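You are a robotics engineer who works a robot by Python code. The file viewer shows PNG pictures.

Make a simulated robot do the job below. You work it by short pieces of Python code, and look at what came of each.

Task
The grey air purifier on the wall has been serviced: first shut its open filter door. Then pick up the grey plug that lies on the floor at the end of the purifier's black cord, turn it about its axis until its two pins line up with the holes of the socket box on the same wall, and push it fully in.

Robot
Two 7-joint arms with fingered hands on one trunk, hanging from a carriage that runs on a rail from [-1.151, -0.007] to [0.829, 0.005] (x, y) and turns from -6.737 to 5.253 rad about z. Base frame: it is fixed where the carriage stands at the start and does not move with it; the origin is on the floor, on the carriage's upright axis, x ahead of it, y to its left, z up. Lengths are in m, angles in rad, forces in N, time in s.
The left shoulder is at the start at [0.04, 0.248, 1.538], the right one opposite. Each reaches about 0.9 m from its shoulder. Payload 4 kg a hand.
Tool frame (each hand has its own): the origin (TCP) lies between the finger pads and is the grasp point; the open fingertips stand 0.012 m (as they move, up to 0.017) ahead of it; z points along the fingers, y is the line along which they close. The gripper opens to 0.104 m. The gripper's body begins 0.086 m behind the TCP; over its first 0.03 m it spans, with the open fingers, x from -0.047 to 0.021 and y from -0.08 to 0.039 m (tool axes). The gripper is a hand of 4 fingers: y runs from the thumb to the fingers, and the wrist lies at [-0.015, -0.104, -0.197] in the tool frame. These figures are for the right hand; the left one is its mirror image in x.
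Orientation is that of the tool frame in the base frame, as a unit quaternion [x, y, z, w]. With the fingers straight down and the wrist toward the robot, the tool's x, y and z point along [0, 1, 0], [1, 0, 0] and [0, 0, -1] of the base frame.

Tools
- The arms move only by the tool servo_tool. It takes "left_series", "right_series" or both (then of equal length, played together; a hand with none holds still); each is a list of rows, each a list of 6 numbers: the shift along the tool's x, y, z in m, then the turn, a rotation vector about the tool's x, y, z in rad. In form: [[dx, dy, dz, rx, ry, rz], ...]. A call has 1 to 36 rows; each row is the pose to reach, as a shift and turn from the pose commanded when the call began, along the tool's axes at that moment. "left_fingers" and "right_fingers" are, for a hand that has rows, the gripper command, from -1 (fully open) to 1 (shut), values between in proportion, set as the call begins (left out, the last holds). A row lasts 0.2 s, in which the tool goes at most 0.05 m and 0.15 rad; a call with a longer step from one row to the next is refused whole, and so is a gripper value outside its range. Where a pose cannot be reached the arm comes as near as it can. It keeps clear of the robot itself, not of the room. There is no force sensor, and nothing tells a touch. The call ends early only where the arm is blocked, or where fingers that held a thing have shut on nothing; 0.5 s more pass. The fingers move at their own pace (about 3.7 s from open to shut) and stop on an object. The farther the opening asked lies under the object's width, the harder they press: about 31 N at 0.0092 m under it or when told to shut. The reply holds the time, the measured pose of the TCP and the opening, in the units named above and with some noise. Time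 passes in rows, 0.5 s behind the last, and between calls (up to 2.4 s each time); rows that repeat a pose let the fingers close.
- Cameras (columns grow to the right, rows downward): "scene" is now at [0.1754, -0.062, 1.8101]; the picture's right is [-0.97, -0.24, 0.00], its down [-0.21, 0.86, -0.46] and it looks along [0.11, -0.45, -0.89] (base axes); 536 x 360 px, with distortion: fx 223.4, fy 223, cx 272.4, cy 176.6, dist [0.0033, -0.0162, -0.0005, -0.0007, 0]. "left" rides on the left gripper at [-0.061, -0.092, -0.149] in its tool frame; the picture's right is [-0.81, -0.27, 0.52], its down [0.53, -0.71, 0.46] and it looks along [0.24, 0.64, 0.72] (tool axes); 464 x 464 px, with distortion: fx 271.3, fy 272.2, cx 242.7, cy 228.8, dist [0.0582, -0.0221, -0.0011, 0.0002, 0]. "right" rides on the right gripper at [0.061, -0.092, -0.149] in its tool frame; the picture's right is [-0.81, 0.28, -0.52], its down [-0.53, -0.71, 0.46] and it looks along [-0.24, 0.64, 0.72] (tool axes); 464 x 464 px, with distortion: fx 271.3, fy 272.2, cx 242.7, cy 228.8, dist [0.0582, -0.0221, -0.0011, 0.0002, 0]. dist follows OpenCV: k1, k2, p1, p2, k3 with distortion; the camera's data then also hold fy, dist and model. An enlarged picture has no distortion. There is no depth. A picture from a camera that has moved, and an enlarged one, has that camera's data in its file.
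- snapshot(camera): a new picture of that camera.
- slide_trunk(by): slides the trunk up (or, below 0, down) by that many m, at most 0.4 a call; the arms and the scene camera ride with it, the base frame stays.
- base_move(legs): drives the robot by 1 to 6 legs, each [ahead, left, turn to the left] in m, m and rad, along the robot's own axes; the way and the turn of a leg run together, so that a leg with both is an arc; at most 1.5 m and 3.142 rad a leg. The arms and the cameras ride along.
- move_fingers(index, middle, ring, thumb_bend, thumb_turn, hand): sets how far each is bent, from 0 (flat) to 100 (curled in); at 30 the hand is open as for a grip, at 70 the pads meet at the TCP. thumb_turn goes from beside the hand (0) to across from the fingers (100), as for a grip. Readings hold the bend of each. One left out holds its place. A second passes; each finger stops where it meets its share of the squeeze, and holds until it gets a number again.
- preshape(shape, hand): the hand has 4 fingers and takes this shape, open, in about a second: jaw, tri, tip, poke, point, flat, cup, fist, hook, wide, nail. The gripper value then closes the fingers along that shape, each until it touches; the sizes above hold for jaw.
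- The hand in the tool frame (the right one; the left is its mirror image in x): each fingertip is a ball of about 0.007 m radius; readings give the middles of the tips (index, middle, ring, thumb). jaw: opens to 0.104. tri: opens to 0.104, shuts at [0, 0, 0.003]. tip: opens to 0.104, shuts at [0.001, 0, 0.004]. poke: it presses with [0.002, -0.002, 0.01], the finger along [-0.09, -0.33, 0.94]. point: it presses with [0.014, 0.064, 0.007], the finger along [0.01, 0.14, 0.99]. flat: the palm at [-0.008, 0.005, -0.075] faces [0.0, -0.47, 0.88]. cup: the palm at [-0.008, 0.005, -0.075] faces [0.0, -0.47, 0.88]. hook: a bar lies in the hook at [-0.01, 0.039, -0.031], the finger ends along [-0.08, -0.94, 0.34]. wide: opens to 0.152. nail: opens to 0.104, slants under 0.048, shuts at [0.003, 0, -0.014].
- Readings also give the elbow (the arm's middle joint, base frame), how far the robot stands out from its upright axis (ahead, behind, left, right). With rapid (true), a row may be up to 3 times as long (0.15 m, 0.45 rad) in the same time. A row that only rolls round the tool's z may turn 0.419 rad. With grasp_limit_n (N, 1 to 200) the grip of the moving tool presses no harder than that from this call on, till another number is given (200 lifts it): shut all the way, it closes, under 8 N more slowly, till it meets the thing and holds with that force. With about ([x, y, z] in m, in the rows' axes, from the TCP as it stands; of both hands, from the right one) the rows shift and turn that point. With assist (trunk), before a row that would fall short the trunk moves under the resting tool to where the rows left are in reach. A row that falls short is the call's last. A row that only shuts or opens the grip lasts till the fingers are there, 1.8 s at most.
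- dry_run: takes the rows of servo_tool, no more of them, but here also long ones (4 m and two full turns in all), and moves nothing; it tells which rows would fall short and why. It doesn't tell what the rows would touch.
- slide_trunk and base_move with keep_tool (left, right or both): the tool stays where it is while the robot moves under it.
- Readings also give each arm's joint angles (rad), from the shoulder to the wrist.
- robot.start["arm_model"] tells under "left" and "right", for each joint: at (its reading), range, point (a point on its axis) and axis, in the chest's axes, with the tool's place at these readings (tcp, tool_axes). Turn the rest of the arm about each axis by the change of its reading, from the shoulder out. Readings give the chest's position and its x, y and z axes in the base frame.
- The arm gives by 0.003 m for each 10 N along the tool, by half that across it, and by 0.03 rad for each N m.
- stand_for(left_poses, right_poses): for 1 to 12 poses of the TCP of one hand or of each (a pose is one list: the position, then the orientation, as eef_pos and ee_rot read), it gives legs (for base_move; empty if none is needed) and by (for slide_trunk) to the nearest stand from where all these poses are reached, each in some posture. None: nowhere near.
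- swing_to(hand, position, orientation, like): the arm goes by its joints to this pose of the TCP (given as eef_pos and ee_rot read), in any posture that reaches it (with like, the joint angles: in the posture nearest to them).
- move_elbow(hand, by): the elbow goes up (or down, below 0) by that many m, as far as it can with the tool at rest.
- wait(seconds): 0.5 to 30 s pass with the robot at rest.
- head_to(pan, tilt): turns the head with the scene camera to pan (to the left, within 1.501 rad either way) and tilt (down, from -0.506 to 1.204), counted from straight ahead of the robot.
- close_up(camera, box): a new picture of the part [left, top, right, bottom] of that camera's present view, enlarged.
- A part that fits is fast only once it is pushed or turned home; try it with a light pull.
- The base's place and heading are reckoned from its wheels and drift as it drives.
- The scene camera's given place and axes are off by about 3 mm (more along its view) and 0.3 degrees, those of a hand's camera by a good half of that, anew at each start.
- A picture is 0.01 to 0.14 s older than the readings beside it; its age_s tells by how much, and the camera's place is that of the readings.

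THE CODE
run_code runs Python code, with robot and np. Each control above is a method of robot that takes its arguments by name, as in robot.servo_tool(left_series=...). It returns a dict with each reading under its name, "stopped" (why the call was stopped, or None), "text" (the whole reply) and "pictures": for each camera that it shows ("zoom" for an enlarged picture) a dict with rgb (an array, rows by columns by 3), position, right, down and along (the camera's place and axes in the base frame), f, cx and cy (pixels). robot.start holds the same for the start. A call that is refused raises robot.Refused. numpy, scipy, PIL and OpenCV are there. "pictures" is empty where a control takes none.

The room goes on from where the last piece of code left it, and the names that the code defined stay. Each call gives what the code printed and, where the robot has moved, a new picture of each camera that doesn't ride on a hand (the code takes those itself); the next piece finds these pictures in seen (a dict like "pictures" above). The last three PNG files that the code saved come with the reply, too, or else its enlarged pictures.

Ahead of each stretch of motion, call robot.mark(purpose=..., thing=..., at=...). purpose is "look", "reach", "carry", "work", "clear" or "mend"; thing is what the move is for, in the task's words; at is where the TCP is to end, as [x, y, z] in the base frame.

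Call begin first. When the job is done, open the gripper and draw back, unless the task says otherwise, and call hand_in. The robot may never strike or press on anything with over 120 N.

Request:
begin()

```text
The code runs in /workdir/runs/start0.
time_s: 0.0
left_eef_pos: [0.5265, -0.0641, 1.5444]
left_ee_rot: [0.707, 0.708, 0.0, 0.0]
left_finger_gap: 0.1035
left_shape: jaw
left_bend: [30.0, 30.0, 30.0, 30.0, 97.0]
left_fingertips: [[-0.0057, 0.058, 0.0029], [0.0111, 0.059, 0.0039], [0.0286, 0.0608, 0.0], [-0.0002, -0.0589, 0.002]]
left_joint angles: [1.845, 0.187, -1.328, 1.555, -1.943, 1.724, -1.845]
left_elbow: [0.3506, 0.2769, 1.6347]
right_eef_pos: [0.3192, -0.33, 1.5268]
right_ee_rot: [0.708, 0.707, 0.0, -0.001]
right_finger_gap: 0.1039
right_shape: jaw
right_bend: [30.0, 30.0, 30.0, 30.0, 97.0]
right_fingertips: [[0.0061, 0.0582, 0.0029], [-0.0108, 0.0588, 0.004], [-0.0276, 0.0591, -0.0007], [0.0005, -0.0589, 0.0018]]
right_joint angles: [0.908, 2.243, -0.3, 2.498, 2.014, -1.086, 0.623]
right_elbow: [-0.0931, -0.5088, 1.6818]
trunk travel left (down, up): [-0.66, 0.103]
robot x, y, heading: [-0.0004, 0.0006, -0.0]
stands out: [0.603, 0.172, 0.346, 0.591]
chest position: [-0.0001, 0.0001, 1.5382]
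chest axes: [[1.0, 0.0, 0.0], [0.0, 1.0, 0.0], [0.0, 0.0, 1.0]]
head pan, tilt: [-1.328, 1.089]
at 0 s; pictures: scene
```

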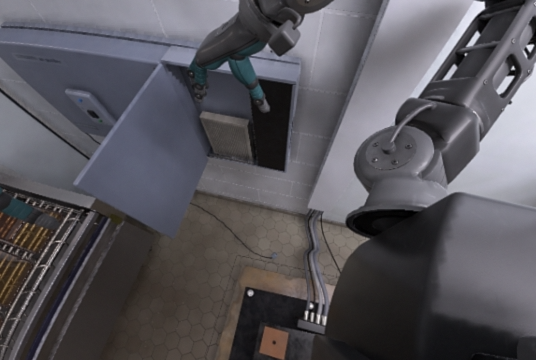

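```python
from PIL import Image
import cv2, json
print(robot.start.keys())
print(robot.start['text'])
for k,v in robot.start['pictures']['scene'].items():
    if k!='rgb': print(k,v)
print(json.dumps(robot.start['arm_model'],default=str))
def save(p,name,scale=1):
    im=Image.fromarray(p['rgb'].astype(np.uint8))
    if scale!=1: im=im.resize((int(im.width*scale),int(im.height*scale)),Image.LANCZOS)
    im.save(name)
s=robot.snapshot(camera='scene'); 
r=robot.close_up(camera='scene',box=[0,0,536,360]); print(r['text']); save(r['pictures']['zoom'],'a.png')
l=robot.snapshot(camera='left'); save(l['pictures']['left'],'l.png',2)
r=robot.snapshot(camera='right'); save(r['pictures']['right'],'r.png',2)
```

```text
dict_keys(['stopped', 'text', 'time_s', 'left_eef_pos', 'left_ee_rot', 'left_finger_gap', 'left_shape', 'left_bend', 'left_fingertips', 'left_joint angles', 'left_elbow', 'right_eef_pos', 'right_ee_rot', 'right_finger_gap', 'right_shape', 'right_bend', 'right_fingertips', 'right_joint angles', 'right_elbow', 'trunk travel left (down, up)', 'robot x, y, heading', 'stands out', 'chest position', 'chest axes', 'head pan, tilt', 'pictures', 'arm_model'])
time_s: 0.0
left_eef_pos: [0.5265, -0.0641, 1.5444]
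left_ee_rot: [0.707, 0.708, 0.0, 0.0]
left_finger_gap: 0.1035
left_shape: jaw
left_bend: [30.0, 30.0, 30.0, 30.0, 97.0]
left_fingertips: [[-0.0057, 0.058, 0.0029], [0.0111, 0.059, 0.0039], [0.0286, 0.0608, 0.0], [-0.0002, -0.0589, 0.002]]
left_joint angles: [1.845, 0.187, -1.328, 1.555, -1.943, 1.724, -1.845]
left_elbow: [0.3506, 0.2769, 1.6347]
right_eef_pos: [0.3192, -0.33, 1.5268]
right_ee_rot: [0.708, 0.707, 0.0, -0.001]
right_finger_gap: 0.1039
right_shape: jaw
right_bend: [30.0, 30.0, 30.0, 30.0, 97.0]
right_fingertips: [[0.0061, 0.0582, 0.0029], [-0.0108, 0.0588, 0.004], [-0.0276, 0.0591, -0.0007], [0.0005, -0.0589, 0.0018]]
right_joint angles: [0.908, 2.243, -0.3, 2.498, 2.014, -1.086, 0.623]
right_elbow: [-0.0931, -0.5088, 1.6818]
trunk travel left (down, up): [-0.66, 0.103]
robot x, y, heading: [-0.0004, 0.0006, -0.0]
stands out: [0.603, 0.172, 0.346, 0.591]
chest position: [-0.0001, 0.0001, 1.5382]
chest axes: [[1.0, 0.0, 0.0], [0.0, 1.0, 0.0], [0.0, 0.0, 1.0]]
head pan, tilt: [-1.328, 1.089]
position [ 0.1754 -0.062   1.8101]
right [-0.9705 -0.241   0.    ]
down [-0.2135  0.8599 -0.4637]
along [ 0.1117 -0.45   -0.886 ]
f 223.4
cx 272.4
cy 176.6
fy 223.0
dist [ 0.0033 -0.0162 -0.0005 -0.0007  0.    ]
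model radial
age_s 0.033
{"left": {"at": [1.84534, 0.18605, -1.32802, 1.55579, -1.94238, 1.72508, -1.84534], "range": [[-1.15192, 2.96706], [-0.40143, 2.56563], [-2.56563, 2.56563], [0.03491, 2.51327], [-2.86234, 2.86234], [-2.00713, 2.00713], [-3.00197, 3.00197]], "point": [[0.04, 0.1765, 0.0], [0.04, 0.2483, 0.0], [0.1321, 0.2663, 0.0259], [0.3503, 0.2789, 0.0951], [0.393, 0.1781, 0.1351], [0.4221, -0.0492, 0.203], [0.4552, -0.0492, 0.1591]], "axis": [[0.0, -1.0, 0.0], [-0.271, 0.0, 0.9626], [-0.946, -0.185, -0.2664], [0.3059, -0.2363, -0.9223], [-0.1218, 0.951, -0.2841], [0.7687, 0.2714, 0.5791], [-0.6017, 0.0, 0.7987]], "slides": [false, false, false, false, false, false, false], "tcp": [0.5265, -0.0642, 0.0057], "tool_axes": [[-0.0003, 1.0, -0.0002], [1.0, 0.0003, -0.0001], [-0.0001, -0.0002, -1.0]]}, "right": {"at": [0.90827, 2.24205, -0.30037, 2.49774, 2.01446, -1.08612, 0.62256], "range": [[-1.15192, 2.96706], [-0.40143, 2.56563], [-2.56563, 2.56563], [0.03491, 2.51327], [-2.86234, 2.86234], [-2.00713, 2.00713], [-3.00197, 3.00197]], "point": [[0.04, -0.1765, 0.0], [0.04, -0.2483, 0.0], [-0.0077, -0.3245, 0.0373], [-0.0954, -0.508, 0.1429], [0.0106, -0.469, 0.1718], [0.2148, -0.3457, 0.1863], [0.2479, -0.3457, 0.1424]], "axis": [[0.0, -1.0, 0.0], [-0.615, 0.0, -0.7885], [-0.4904, -0.7831, 0.3825], [-0.4079, 0.5941, 0.6933], [0.8545, 0.5159, 0.0606], [0.4656, -0.8124, 0.3509], [0.6019, 0.0001, -0.7985]], "slides": [false, false, false, false, false, false, false], "tcp": [0.3193, -0.3306, -0.0109], "tool_axes": [[0.0, 1.0, 0.0], [1.0, 0.0, 0.0002], [0.0002, 0.0, -1.0]]}}
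0.89 times; it has an f, cx and cy of its own
at 0 s; pictures: a.png, l.png, r.png
```

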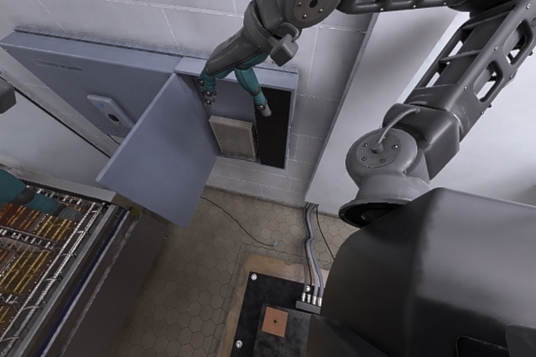

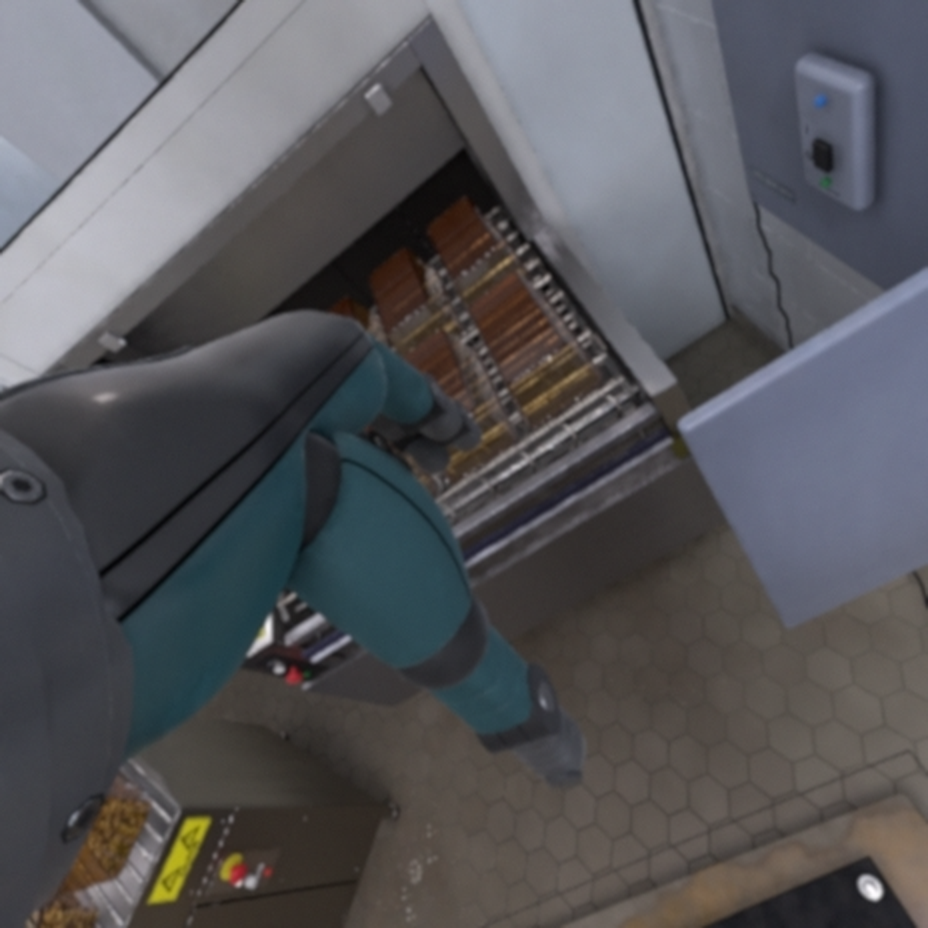

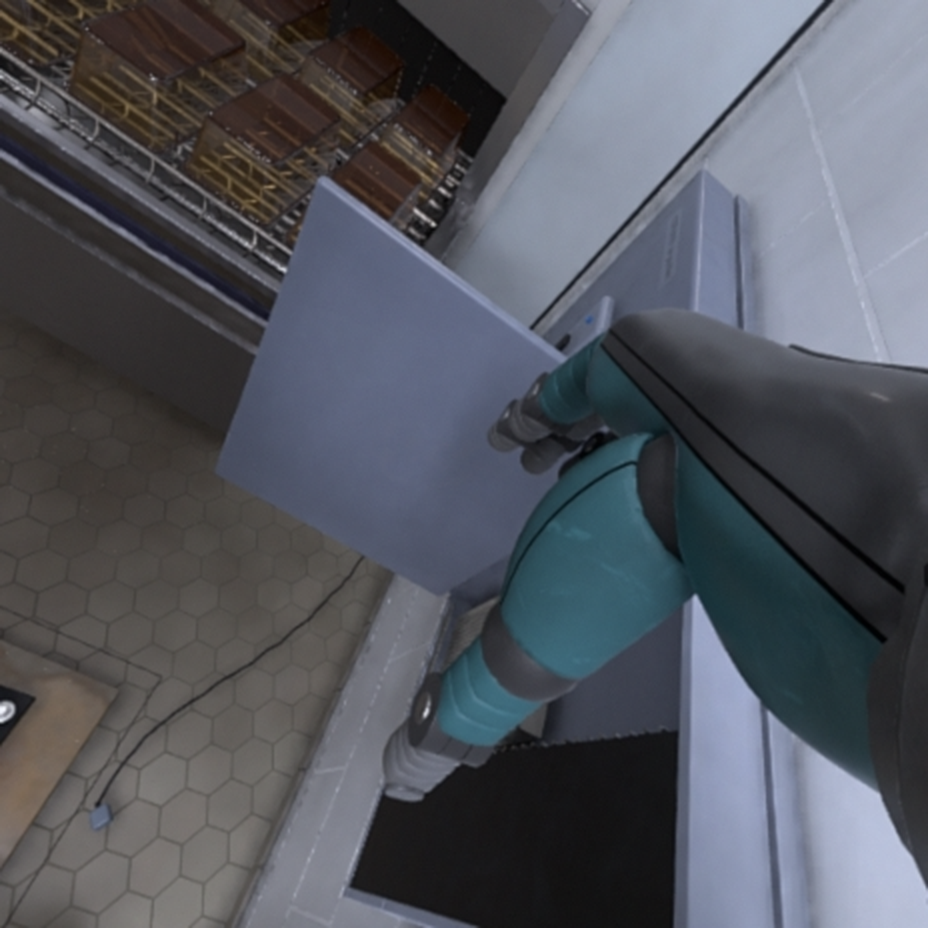

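```python
from scipy.spatial.transform import Rotation as Rot
np.set_printoptions(precision=4,suppress=True,linewidth=150)
def KD(p):
    K=np.array([[p['f'],0,p['cx']],[0,p.get('fy',p['f']),p['cy']],[0,0,1.]])
    D=np.array(p.get('dist',[0,0,0,0,0]),float) if p.get('dist') is not None else np.zeros(5)
    return K,D
def camR(p): return np.array([p['right'],p['down'],p['along']],float).T
def ray(p,u,v):
    K,D=KD(p)
    x=cv2.undistortPointsIter(np.array([[[u,v]]],float),K,D,None,None,(cv2.TERM_CRITERIA_COUNT|cv2.TERM_CRITERIA_EPS,100,1e-9))[0,0]
    d=camR(p)@np.array([x[0],x[1],1.]); return np.array(p['position'],float),d/np.linalg.norm(d)
def proj(p,X):
    K,D=KD(p); X=np.atleast_2d(np.array(X,float))
    Xc=(X-np.array(p['position']))@camR(p)
    return cv2.projectPoints(Xc,np.zeros(3),np.zeros(3),K,D)[0][:,0,:]
def tri(rays):
    A=np.zeros((3,3));b=np.zeros(3)
    for o,d in rays:
        M=np.eye(3)-np.outer(d,d);A+=M;b+=M@o
    X=np.linalg.solve(A,b)
    return X,np.array([np.linalg.norm(np.cross(X-o,d)) for o,d in rays])
def hit(rr,ax,val):
    o,d=rr; return o+d*(val-o[ax])/d[ax]
S0=s['pictures']['scene'];L0=l['pictures']['left'];R0=r['pictures']['right']
def h(u): return (u+0.5)/2-0.5
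def r2(p,u,v): return ray(p,h(u),h(v))
print('door free top',tri([ray(S0,75,183),r2(L0,681,425),r2(R0,322,179)]))
print('door free bot',tri([ray(S0,175,237),r2(L0,788,626),r2(R0,217,471)]))
print('door hinge bot',tri([ray(S0,209,155),r2(R0,441,594)]))
print('plug',tri([ray(S0,274,257),r2(R0,100,816)]))
print('body corner',tri([ray(S0,286,171),r2(R0,350,886)]))
z=robot.close_up(camera='scene',box=[240,230,320,284]); print(z['text']); save(z['pictures']['zoom'],'a.png',2)
z=robot.close_up(camera='right',box=[20,378,80,438]); save(z['pictures']['zoom'],'b.png',2)
z=robot.close_up(camera='scene',box=[50,20,330,250]); save(z['pictures']['zoom'],'c.png',2)
```

```text
door free top (array([ 0.6289, -0.1544,  1.3944]), array([0.007 , 0.0059, 0.0021]))
door free bot (array([ 0.6276, -0.1569,  0.8701]), array([0.0126, 0.0086, 0.0047]))
door hinge bot (array([ 0.5565, -0.4967,  1.0236]), array([0., 0.]))
plug (array([ 0.2241, -0.296 ,  0.0645]), array([0.0029, 0.0029]))
body corner (array([ 0.2403, -0.5545,  0.9217]), array([0.0062, 0.0062]))
6.59 times; it has an f, cx and cy of its own
at 0 s; pictures: a.png, b.png, c.png
```

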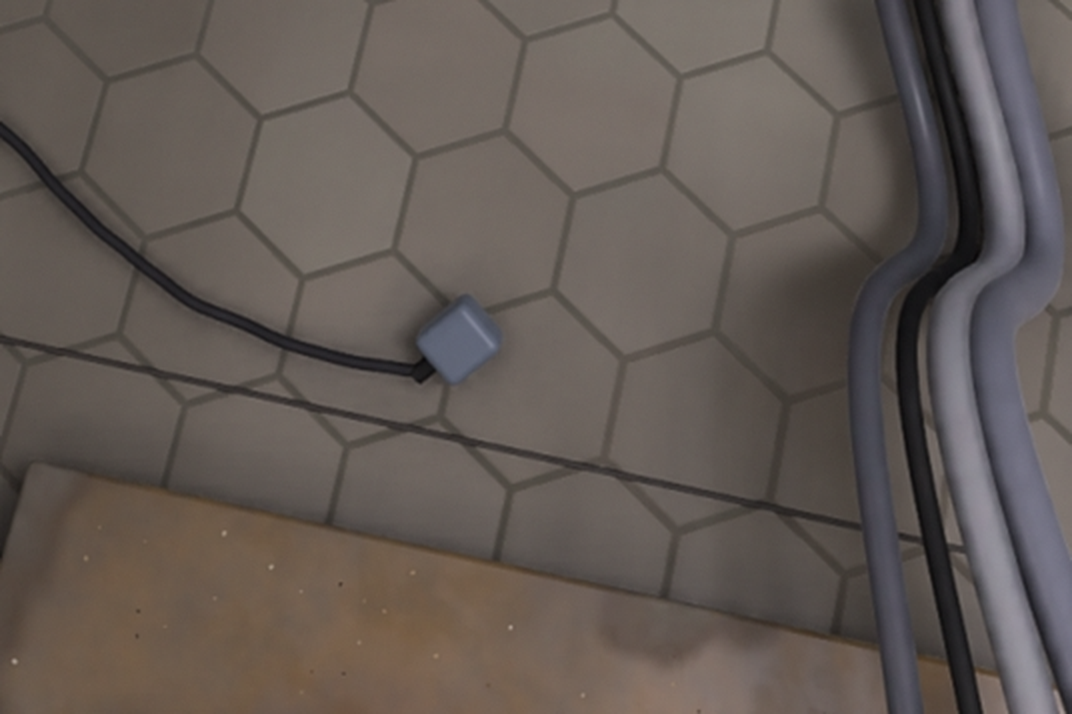

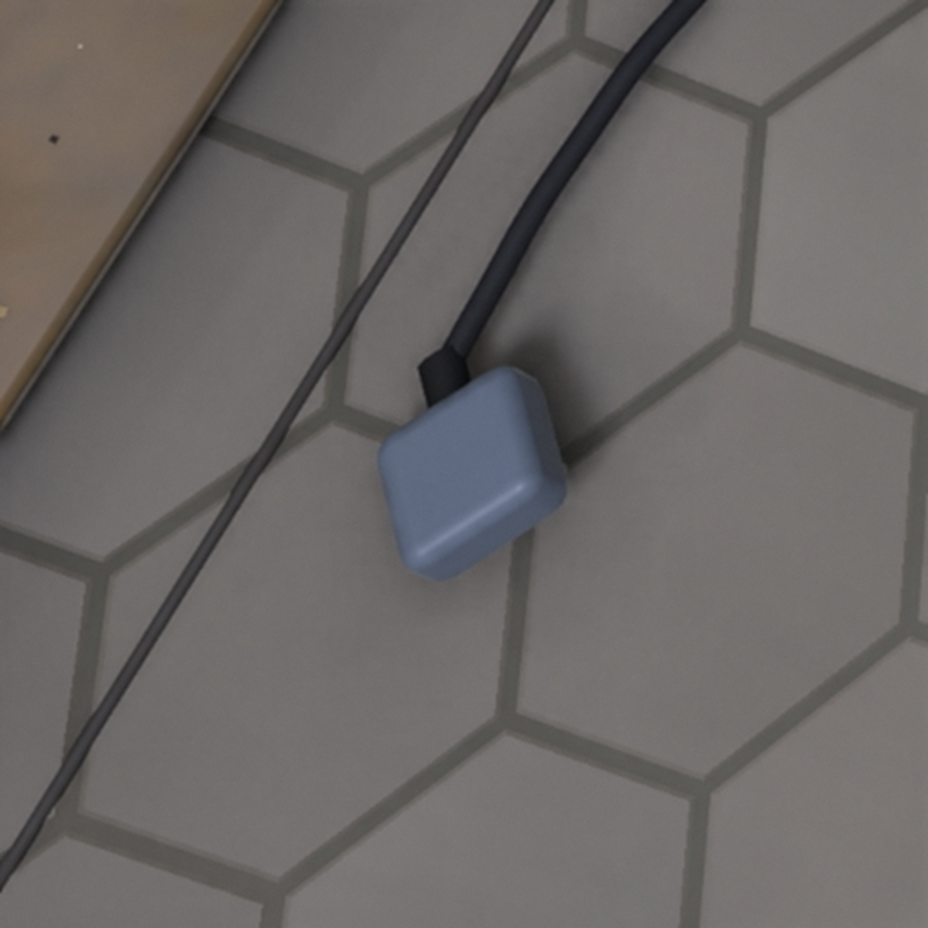

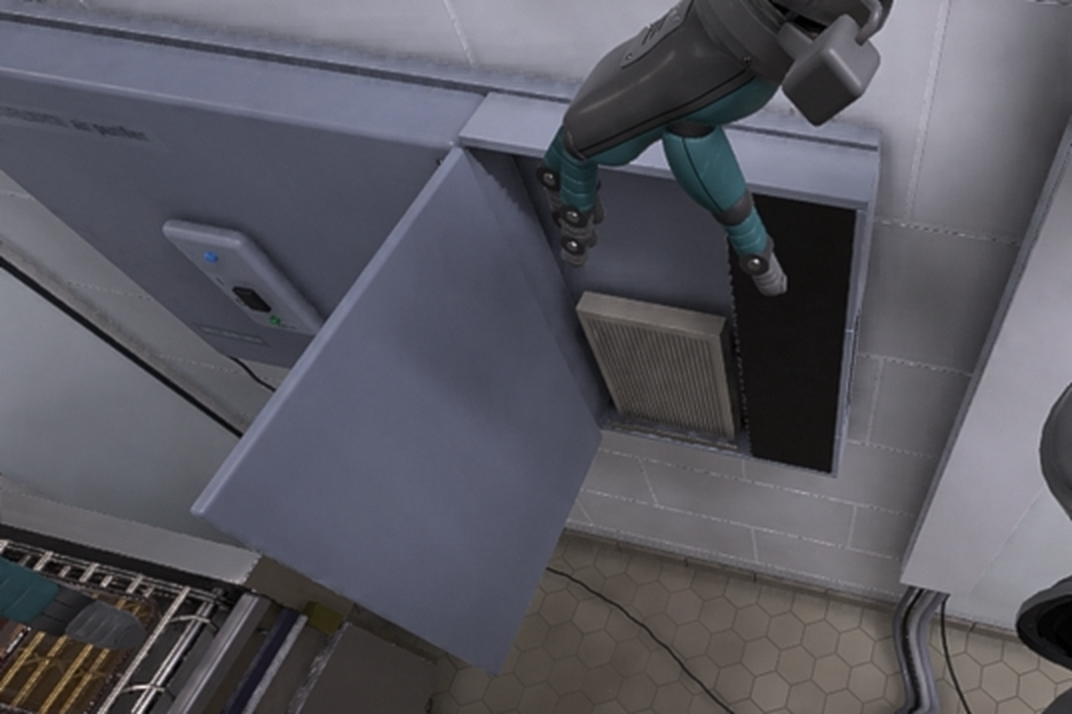

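```python
def zoom(cam,box,name,scale=2):
    z=robot.close_up(camera=cam,box=[float(b) for b in box]); p=z['pictures']['zoom']; 
    if name: save(p,name,scale)
    return p
Z1=zoom('scene',[220,150,400,360],'a.png')
print(proj(L0,[0.224,-0.3,0.03]))
Z2=zoom('right',[38,396,62,420],'b.png')
Z3=zoom('scene',[300,0,536,250],'c.png')
```

```text
[[532.3253 451.534 ]]
at 0 s; pictures: a.png, b.png, c.png
```

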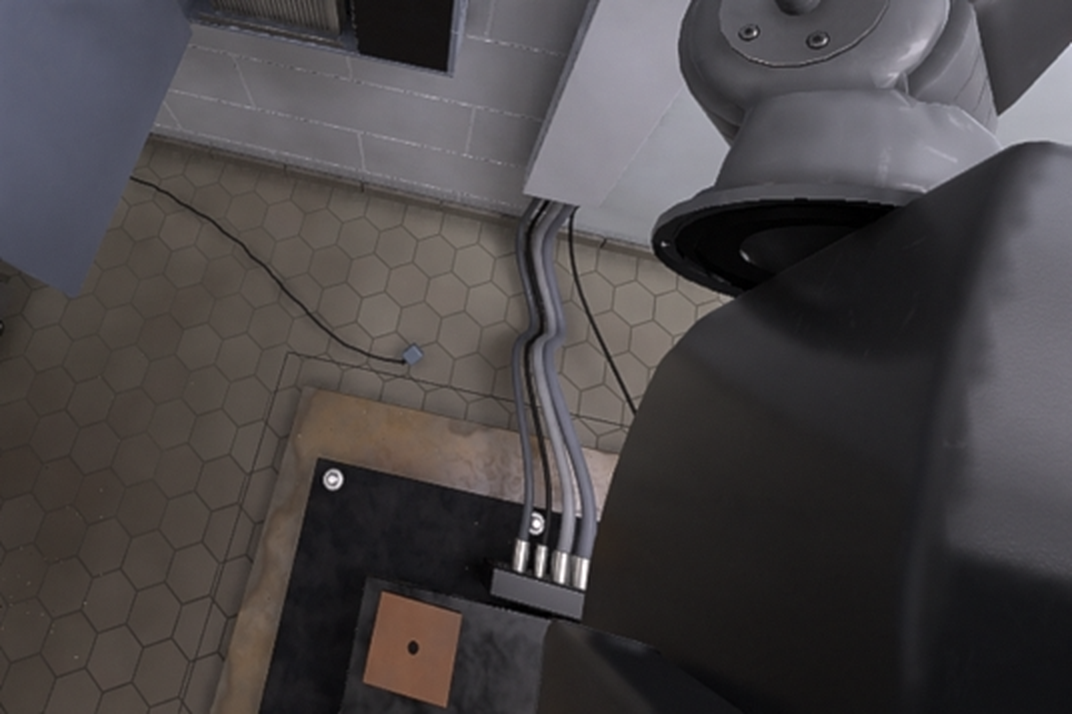

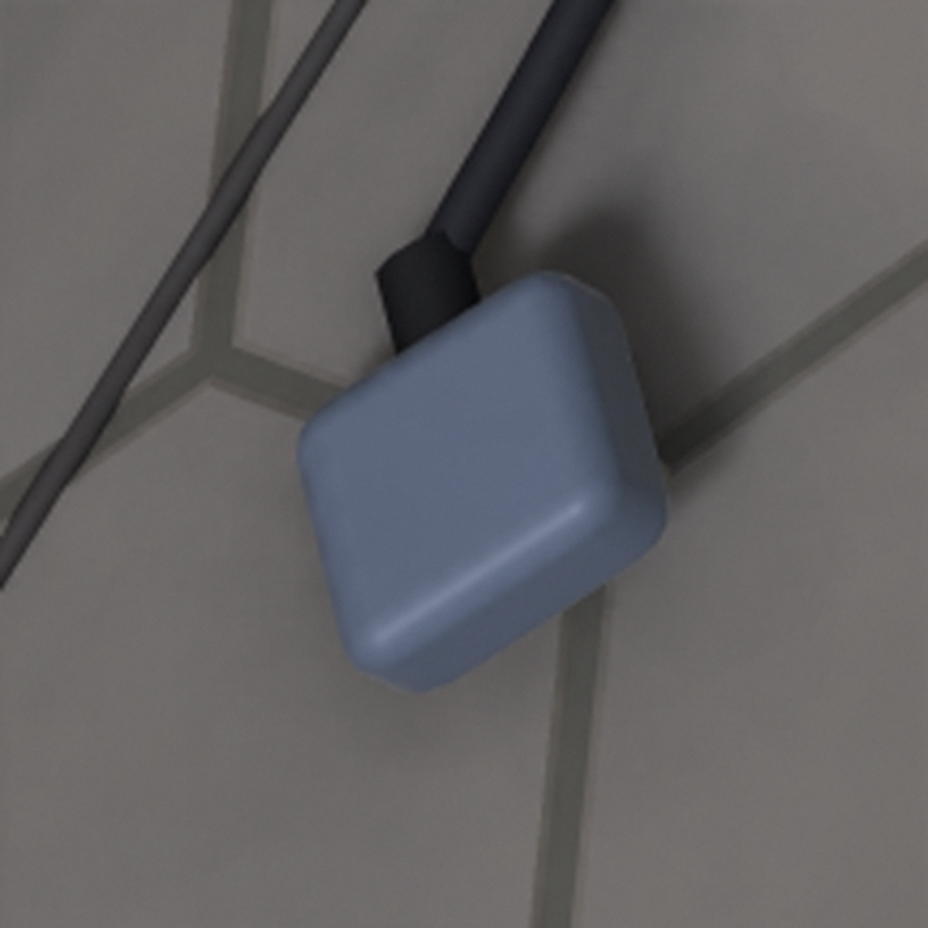

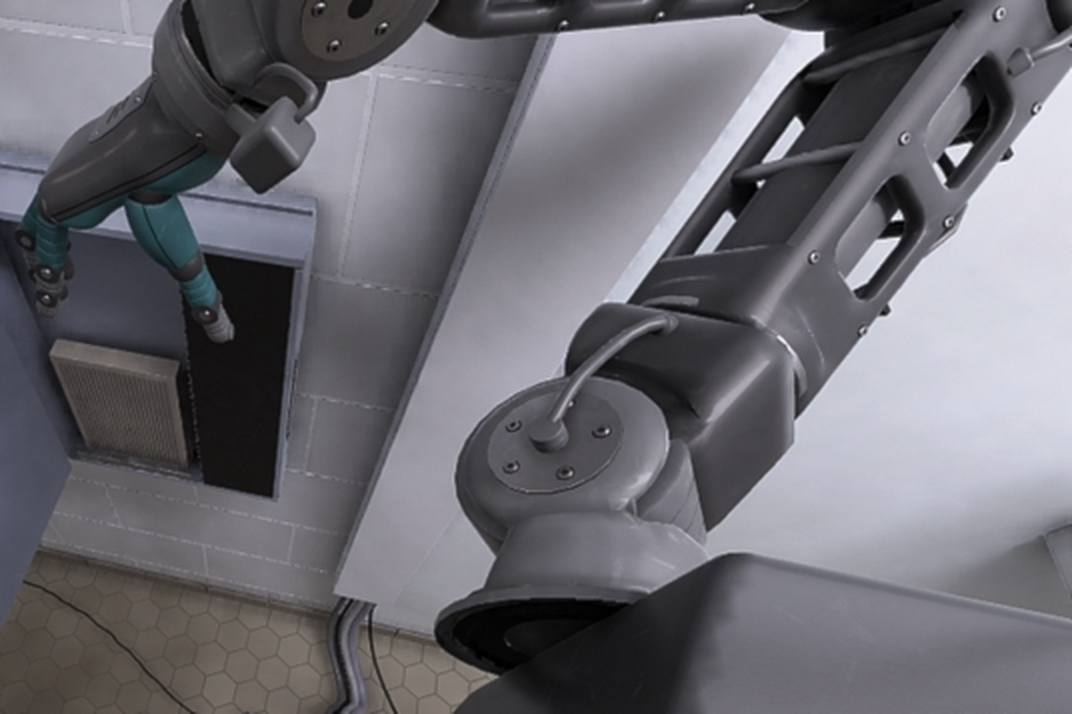

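```python
ZL=zoom('left',[300,0,464,330],'a.png')
ZR=zoom('right',[90,60,390,330],'b.png')
ZS=zoom('scene',[0,10,320,250],'c.png',3)
```

```text
at 0 s; pictures: a.png, b.png, c.png
```

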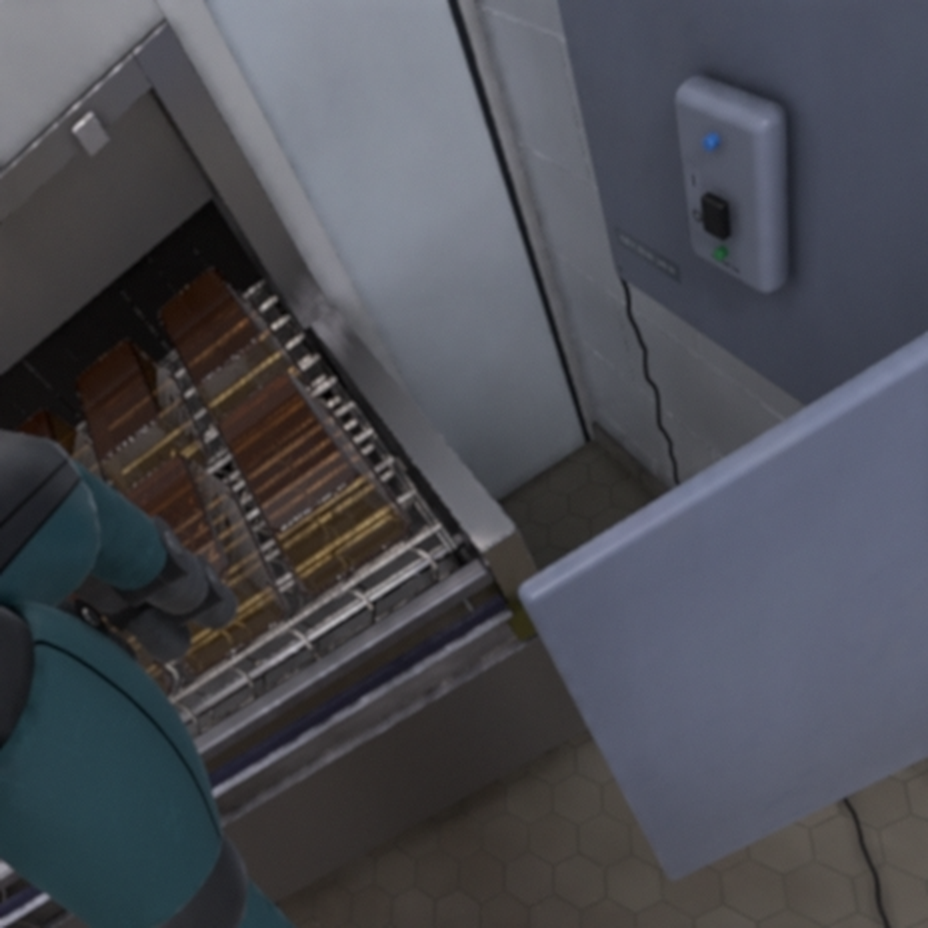

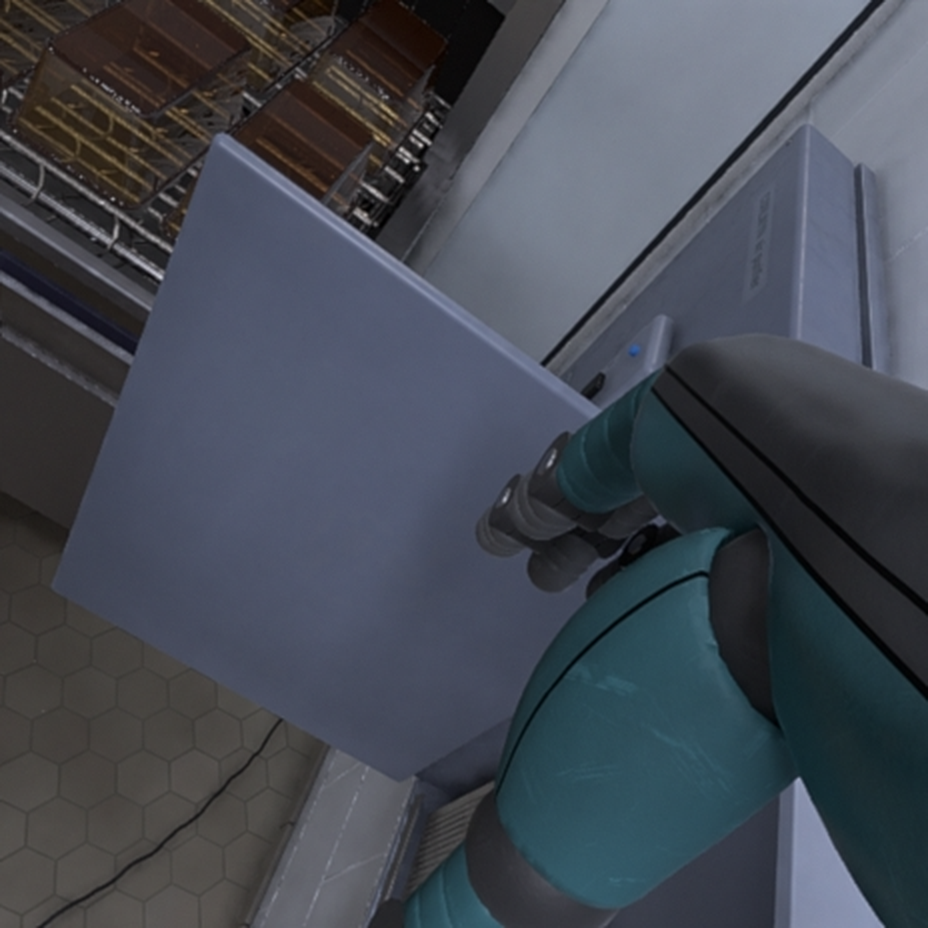

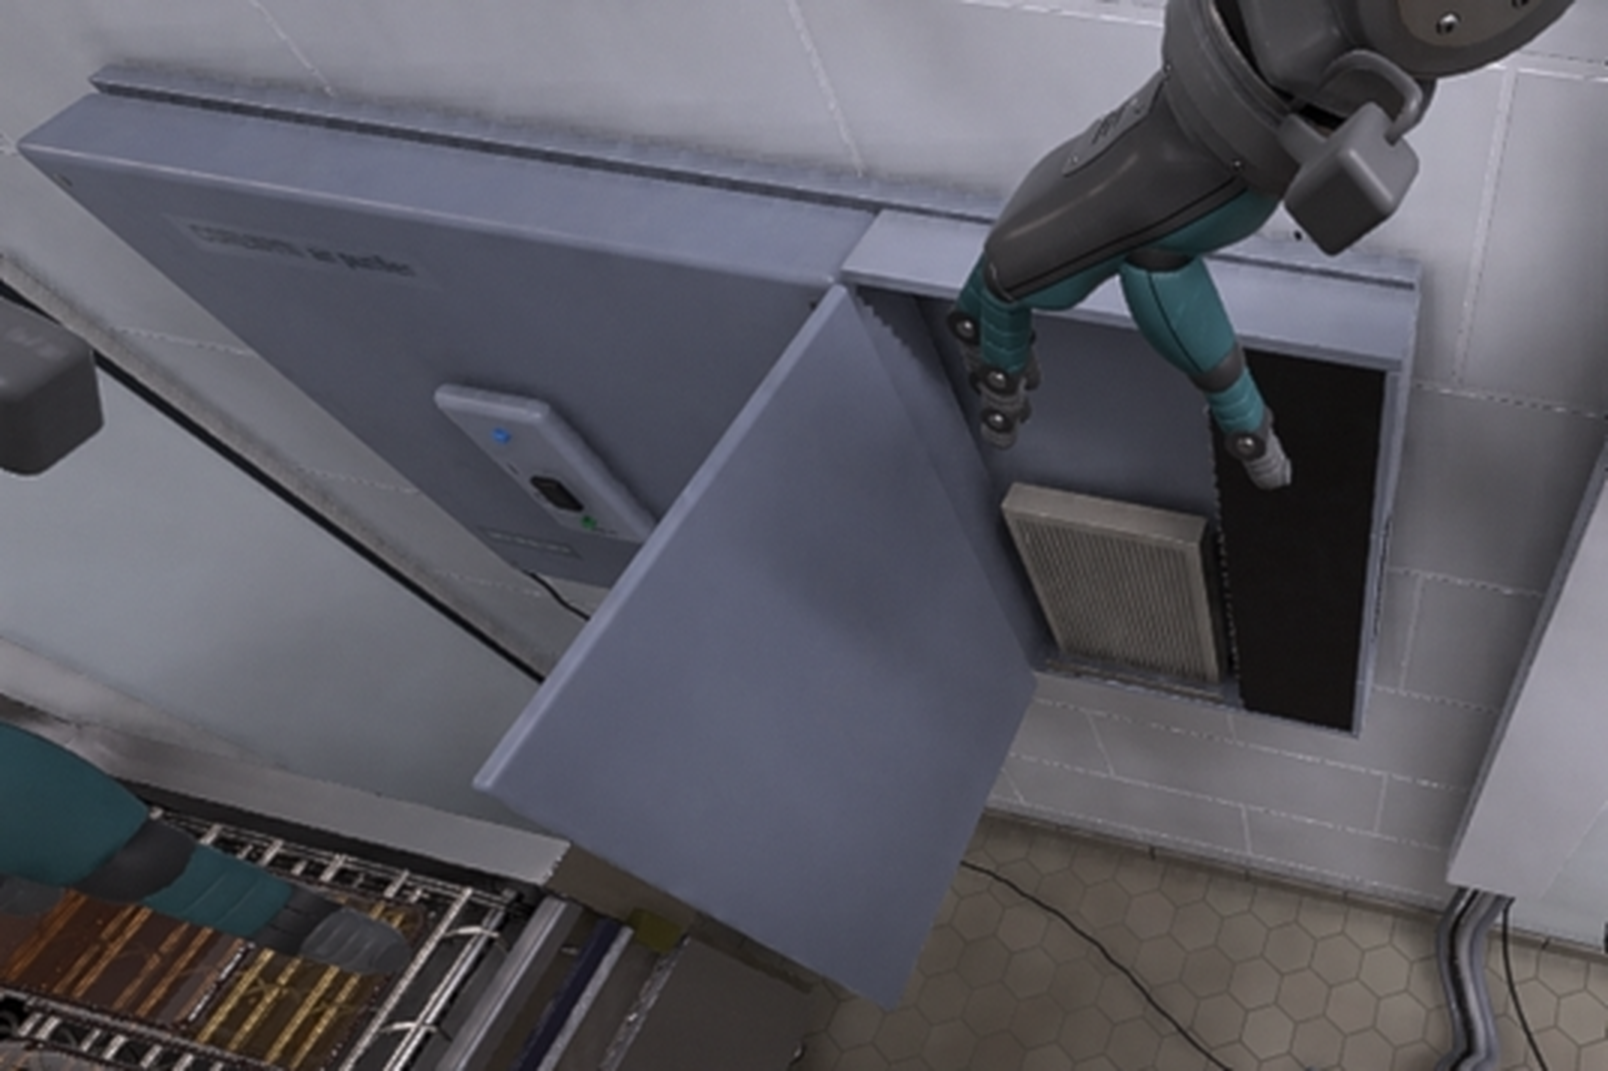

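```python
def rs(p,u,v,s=2): return ray(p,(u+.5)/s-.5,(v+.5)/s-.5)
print('door free top',tri([rs(ZS,481,782,3),rs(ZL,526,590),rs(ZR,222,137)]))
print('door free bot',tri([rs(ZS,892,1010,3),rs(ZL,673,879),rs(ZR,53,590)]))
print('purifier far top front',tri([rs(ZS,20,146,3),rs(ZR,807,126)]))
print('blue led',tri([rs(ZS,502,435,3),rs(ZR,634,351),rs(ZL,711,142)]))
print('switch',tri([rs(ZS,553,493,3),rs(ZL,713,217)]))
print('cord exit',tri([rs(ZS,530,573,3),rs(ZL,625,282)]))
print('machine corner',tri([rs(ZS,568,843,3),rs(ZL,517,528)]))
print('machine corner2',tri([rs(ZS,549,886,3),rs(ZL,482,553)]))
print('yellow',tri([rs(ZS,655,930,3),rs(ZL,522,622)]))
for n,(u,v) in dict(hinge_top=(838,286),body_top_fr=(1408,362),body_top_wall=(1420,262),body_hinge=(842,271),body_hinge_back=(879,210),farwall=(108,63),farfront=(20,146)).items():
    print(n,hit(rs(ZS,u,v,3),2,1.394))
for n,(u,v) in dict(wall1=(985,835),wall2=(1430,925),wall3=(1600,960),mach=(810,1020)).items():
    print(n,hit(rs(ZS,u,v,3),2,0))
for n,(u,v) in dict(corner=(590,440),m1=(585,740),m2=(290,900),w=(500,500)).items():
    print(n,hit(rs(ZL,u,v),2,0))
for n,(u,v) in dict(tan1=(303,388),tan2=(615,455),tan3=(210,700),blk=(317,458),wire=(288,352),wire2=(620,428),pill=(525,192),hose=(525,340),hose2=(520,545)).items():
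    print(n,hit(rs(Z1,u,v),2,0))
print('tan corner',tri([rs(Z1,303,388),rs(R0,118,688),rs(L0,903,795)]))
print('blk corner',tri([rs(Z1,317,458),rs(R0,35,696),rs(L0,868,858)]))
print('wire corner',tri([rs(Z1,288,352),rs(R0,161,679),rs(L0,915,752)]))
```

```text
door free top (array([ 0.6294, -0.1551,  1.3942]), array([0.0064, 0.0051, 0.0019]))
door free bot (array([ 0.6309, -0.1547,  0.861 ]), array([0.006 , 0.0046, 0.0034]))
purifier far top front (array([ 1.3029, -0.5425,  1.4008]), array([0.0003, 0.0003]))
blue led (array([ 1.0657, -0.5207,  1.1853]), array([0.0075, 0.0021, 0.0054]))
switch (array([ 1.1513, -0.5651,  1.04  ]), array([0.0037, 0.0037]))
cord exit (array([ 1.4538, -0.6089,  0.7556]), array([0.0057, 0.0057]))
machine corner (array([ 1.1604, -0.2575,  0.7504]), array([0.0051, 0.0051]))
machine corner2 (array([ 1.1616, -0.202 ,  0.7398]), array([0.0082, 0.0082]))
yellow (array([ 1.1174, -0.2008,  0.5948]), array([0.0088, 0.0088]))
hinge_top [ 0.628  -0.5506  1.394 ]
body_top_fr [ 0.231  -0.5706  1.394 ]
body_top_wall [ 0.2422 -0.6731  1.394 ]
body_hinge [ 0.6328 -0.566   1.394 ]
body_hinge_back [ 0.6388 -0.6362  1.394 ]
farwall [ 1.3531 -0.6651  1.394 ]
farfront [ 1.3211 -0.5501  1.394 ]
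wall1 [ 1.0096 -0.6325  0.    ]
wall2 [ 0.0616 -0.6662  0.    ]
wall3 [-0.2778 -0.677   0.    ]
mach [ 1.184  -0.1939  0.    ]
corner [ 1.8564 -0.6279  0.    ]
m1 [ 1.1611 -0.1932  0.    ]
m2 [1.1631 0.57   0.    ]
w [ 1.8511 -0.3652  0.    ]
tan1 [ 0.4484 -0.1862  0.    ]
tan2 [-0.2512 -0.2198  0.    ]
tan3 [0.4519 0.3889 0.    ]
blk [ 0.3759 -0.0581  0.    ]
wire [ 0.5055 -0.2519  0.    ]
wire2 [-0.2557 -0.2761  0.    ]
pill [ 0.0411 -0.7677  0.    ]
hose [-0.0204 -0.4099  0.    ]
hose2 [-0.0797 -0.0047  0.    ]
tan corner (array([ 0.4451, -0.1755,  0.0509]), array([0.0085, 0.0035, 0.0056]))
blk corner (array([ 0.3718, -0.0491,  0.0742]), array([0.01  , 0.0032, 0.0079]))
wire corner (array([ 0.5041, -0.2448,  0.0193]), array([0.0055, 0.0063, 0.0052]))
at 0 s; pictures: none, as the robot has not moved
```

```python
Z4=zoom('scene',[450,140,536,240],'a.png')
print(hit(ray(S0,530,205),1,-0.67))
Z5=zoom('scene',[225,260,345,360],'b.png')
Z6=zoom('scene',[240,50,330,190],'c.png')
AM=robot.start['arm_model']
def fk(hand,q,full=False):
    m=AM[hand]; R=np.eye(3); t=np.zeros(3); pts=[];axs=[]
    for i in range(7):
        p=np.array(m['point'][i]);a=np.array(m['axis'][i]);a=a/np.linalg.norm(a)
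        pts.append(R@p+t);axs.append(R@a)
        Ri=Rot.from_rotvec(a*(q[i]-m['at'][i])).as_matrix()
        t=t+R@(p-Ri@p); R=R@Ri
    P=R@np.array(m['tcp'])+t; T=R@np.array(m['tool_axes']).T
    return (P,T,np.array(pts),np.array(axs)) if full else (P,T)
for hnd in('left','right'):
    P,T,pts,axs=fk(hnd,robot.start[hnd+'_joint angles'],True); print(P,T,np.linalg.norm(pts[3]-pts[1]),np.linalg.norm(pts[5]-pts[3]))
    P,T,pts,axs=fk(hnd,np.zeros(7),True); print('zero',P,T,pts,axs)
d=robot.dry_run(right_series=[[0.1,0.35,0.05,0,0,0],[0.1,0.35,0.2,0,0,0]]); print(d)
```

```text
[-0.87   -0.67    0.8861]
[ 0.5272 -0.0639  0.0058] [[-0.0018  1.      0.0003]
 [ 1.      0.0018 -0.0017]
 [-0.0017  0.0003 -1.    ]] 0.3259853677019891 0.3527708320945963
zero [ 0.0047  0.2334 -0.8964] [[-0.0001  0.7986 -0.6018]
 [ 1.      0.0001  0.    ]
 [ 0.0001 -0.6018 -0.7986]] [[ 0.04    0.1765  0.    ]
 [ 0.04    0.2483  0.    ]
 [ 0.04    0.2483 -0.0974]
 [ 0.0708  0.2483 -0.3245]
 [ 0.0401  0.2483 -0.437 ]
 [ 0.0401  0.2484 -0.676 ]
 [ 0.0401  0.2483 -0.7309]] [[ 0.     -1.      0.    ]
 [ 1.      0.     -0.0001]
 [ 0.     -0.      1.    ]
 [ 0.0001 -1.      0.    ]
 [ 0.     -0.      1.    ]
 [ 0.     -1.     -0.0001]
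 [ 0.0001 -0.0001  1.    ]]
[ 0.3193 -0.3308 -0.0109] [[ 0.0008  1.      0.0004]
 [ 1.     -0.0008 -0.0009]
 [-0.0009  0.0004 -1.    ]] 0.3258798261604012 0.352773141524571
zero [ 0.005  -0.2331 -0.8962] [[ 0.      0.7989 -0.6015]
 [ 1.     -0.      0.    ]
 [ 0.     -0.6015 -0.7989]] [[ 0.04   -0.1765  0.    ]
 [ 0.04   -0.2483  0.    ]
 [ 0.0401 -0.2483 -0.0973]
 [ 0.0708 -0.2483 -0.3244]
 [ 0.0401 -0.2482 -0.4369]
 [ 0.0402 -0.2482 -0.6759]
 [ 0.0402 -0.2482 -0.7308]] [[ 0.     -1.      0.    ]
 [-1.      0.     -0.0001]
 [ 0.0001  0.0001 -1.    ]
 [-0.0001 -1.     -0.    ]
 [ 0.0002  0.0001 -1.    ]
 [-0.0001 -1.     -0.0001]
 [ 0.0003  0.0001 -1.    ]]
{'stopped': None, 'text': 'every row is in reach\nright fingertips at the last pose, as now bent (base frame): [[0.727, -0.225, 1.324], [0.728, -0.242, 1.323], [0.728, -0.259, 1.327], [0.61, -0.231, 1.325]]', 'every row is in reach': '', 'right fingertips at the last pose, as now bent (base frame)': [[0.727, -0.225, 1.324], [0.728, -0.242, 1.323], [0.728, -0.259, 1.327], [0.61, -0.231, 1.325]], 'pictures': {}}
at 0 s; pictures: scene, a.png, b.png, c.png
```

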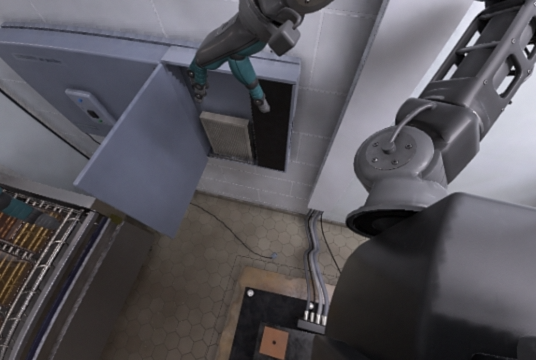

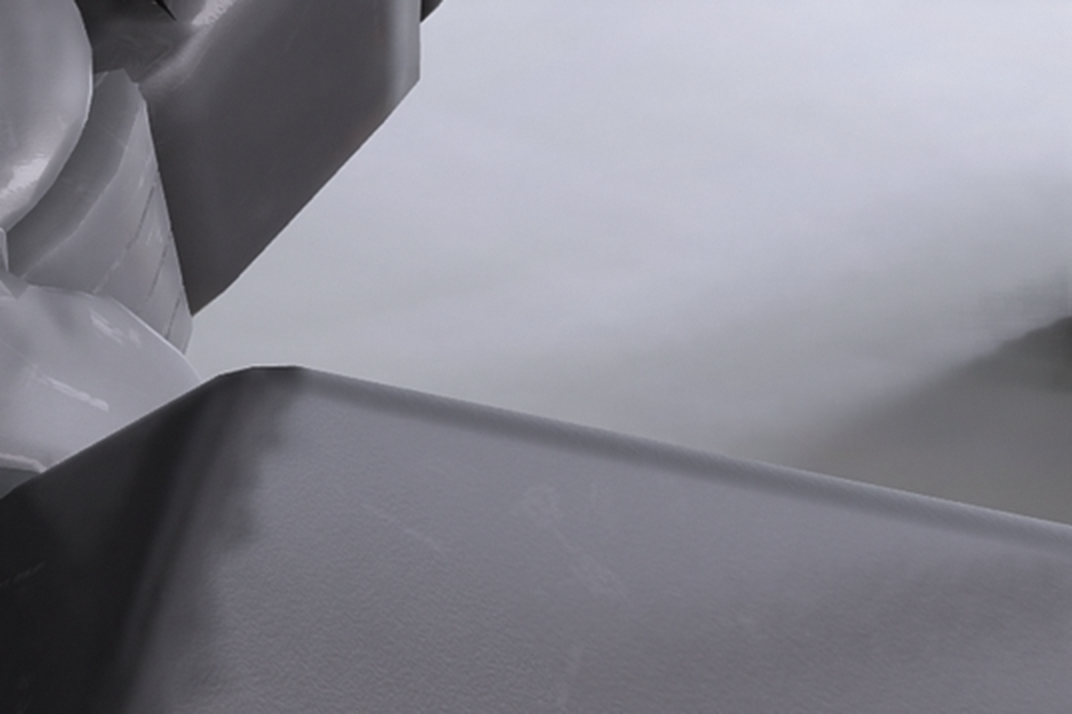

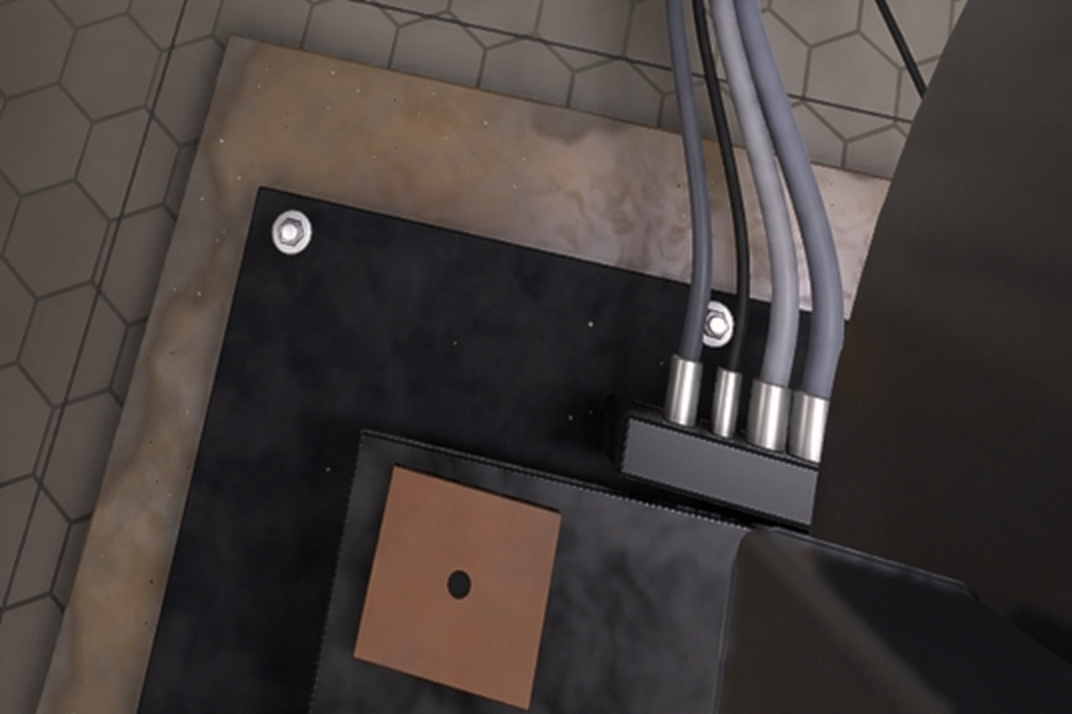

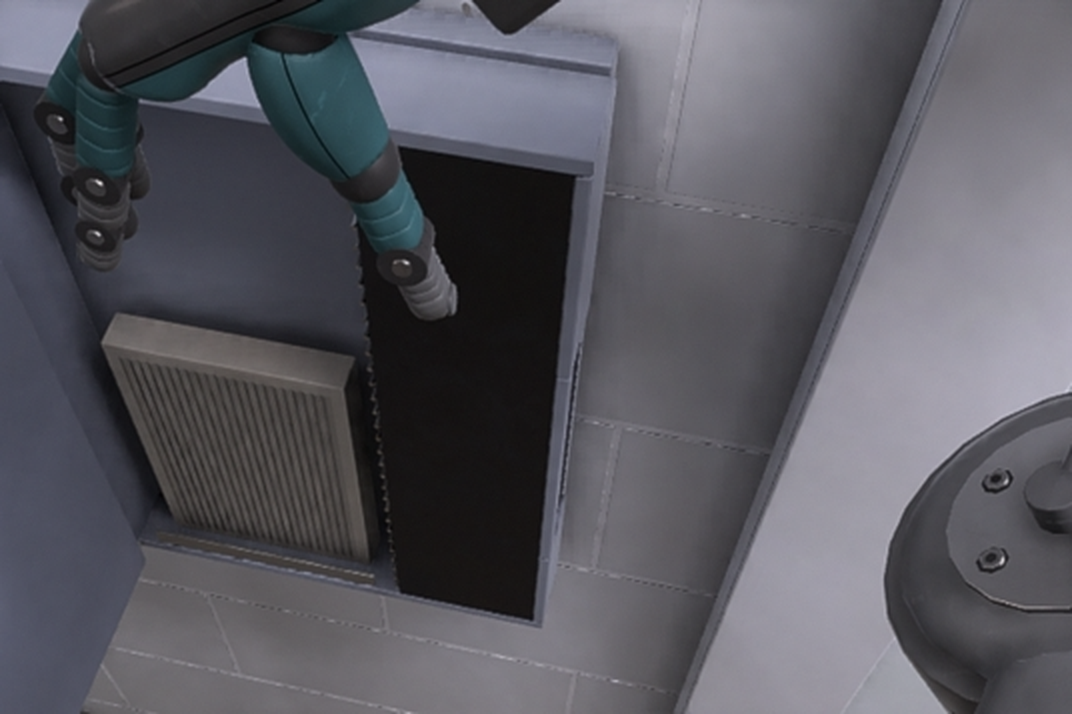

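```python
from scipy.spatial.transform import Slerp
from scipy.interpolate import CubicSpline, PchipInterpolator
# duct depth check
a=hit(rs(Z6,810,335),1,-0.67); b=hit(rs(Z6,833,335),0,a[0]); print('duct',a,b)
def show(r,keys=None):
    print('stopped:',r['stopped']); print(r['text'])
robot.mark(purpose='reach',thing='filter door',at=[0.69,-0.22,1.28])
r=robot.base_move(legs=[[0,0,-0.7]],keep_tool='left'); show(r)
r=robot.head_to(pan=-0.3,tilt=1.0); last=r; print(r['pictures'].keys())
```

```text
duct [ 0.0805 -0.67    1.2006] [ 0.0805 -0.5868  1.2874]
stopped: None
time_s: 6.1
left_eef_pos: [0.5276, -0.0604, 1.5438]
left_ee_rot: [0.706, 0.708, -0.002, 0.001]
left_finger_gap: 0.1035
left_shape: jaw
left_bend: [30.0, 30.0, 30.0, 30.0, 97.0]
left_fingertips: [[-0.0057, 0.058, 0.0029], [0.0111, 0.059, 0.0039], [0.0286, 0.0608, 0.0], [-0.0002, -0.0589, 0.002]]
left_joint angles: [1.96, 1.098, -1.37, 2.157, -1.787, 2.011, -1.555]
left_elbow: [0.4876, 0.2748, 1.6113]
right_eef_pos: [0.0338, -0.4599, 1.5267]
right_ee_rot: [0.905, 0.425, -0.001, 0.0]
right_finger_gap: 0.1039
right_shape: jaw
right_bend: [30.0, 30.0, 30.0, 30.0, 97.0]
right_fingertips: [[0.0061, 0.0582, 0.0029], [-0.0108, 0.0588, 0.004], [-0.0276, 0.0591, -0.0007], [0.0005, -0.0589, 0.0018]]
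right_joint angles: [0.909, 2.243, -0.3, 2.498, 2.014, -1.086, 0.623]
right_elbow: [-0.399, -0.3311, 1.6791]
trunk travel left (down, up): [-0.66, 0.103]
robot x, y, heading: [-0.0012, 0.0018, -0.697]
stands out: [0.504, 0.172, 0.595, 0.591]
chest position: [-0.0001, 0.0001, 1.5382]
chest axes: [[0.7683, -0.64, 0.0], [0.64, 0.7683, 0.0], [0.0, 0.0, 1.0]]
head pan, tilt: [-1.328, 1.089]
dict_keys([])
at 8 s; pictures: scene
```

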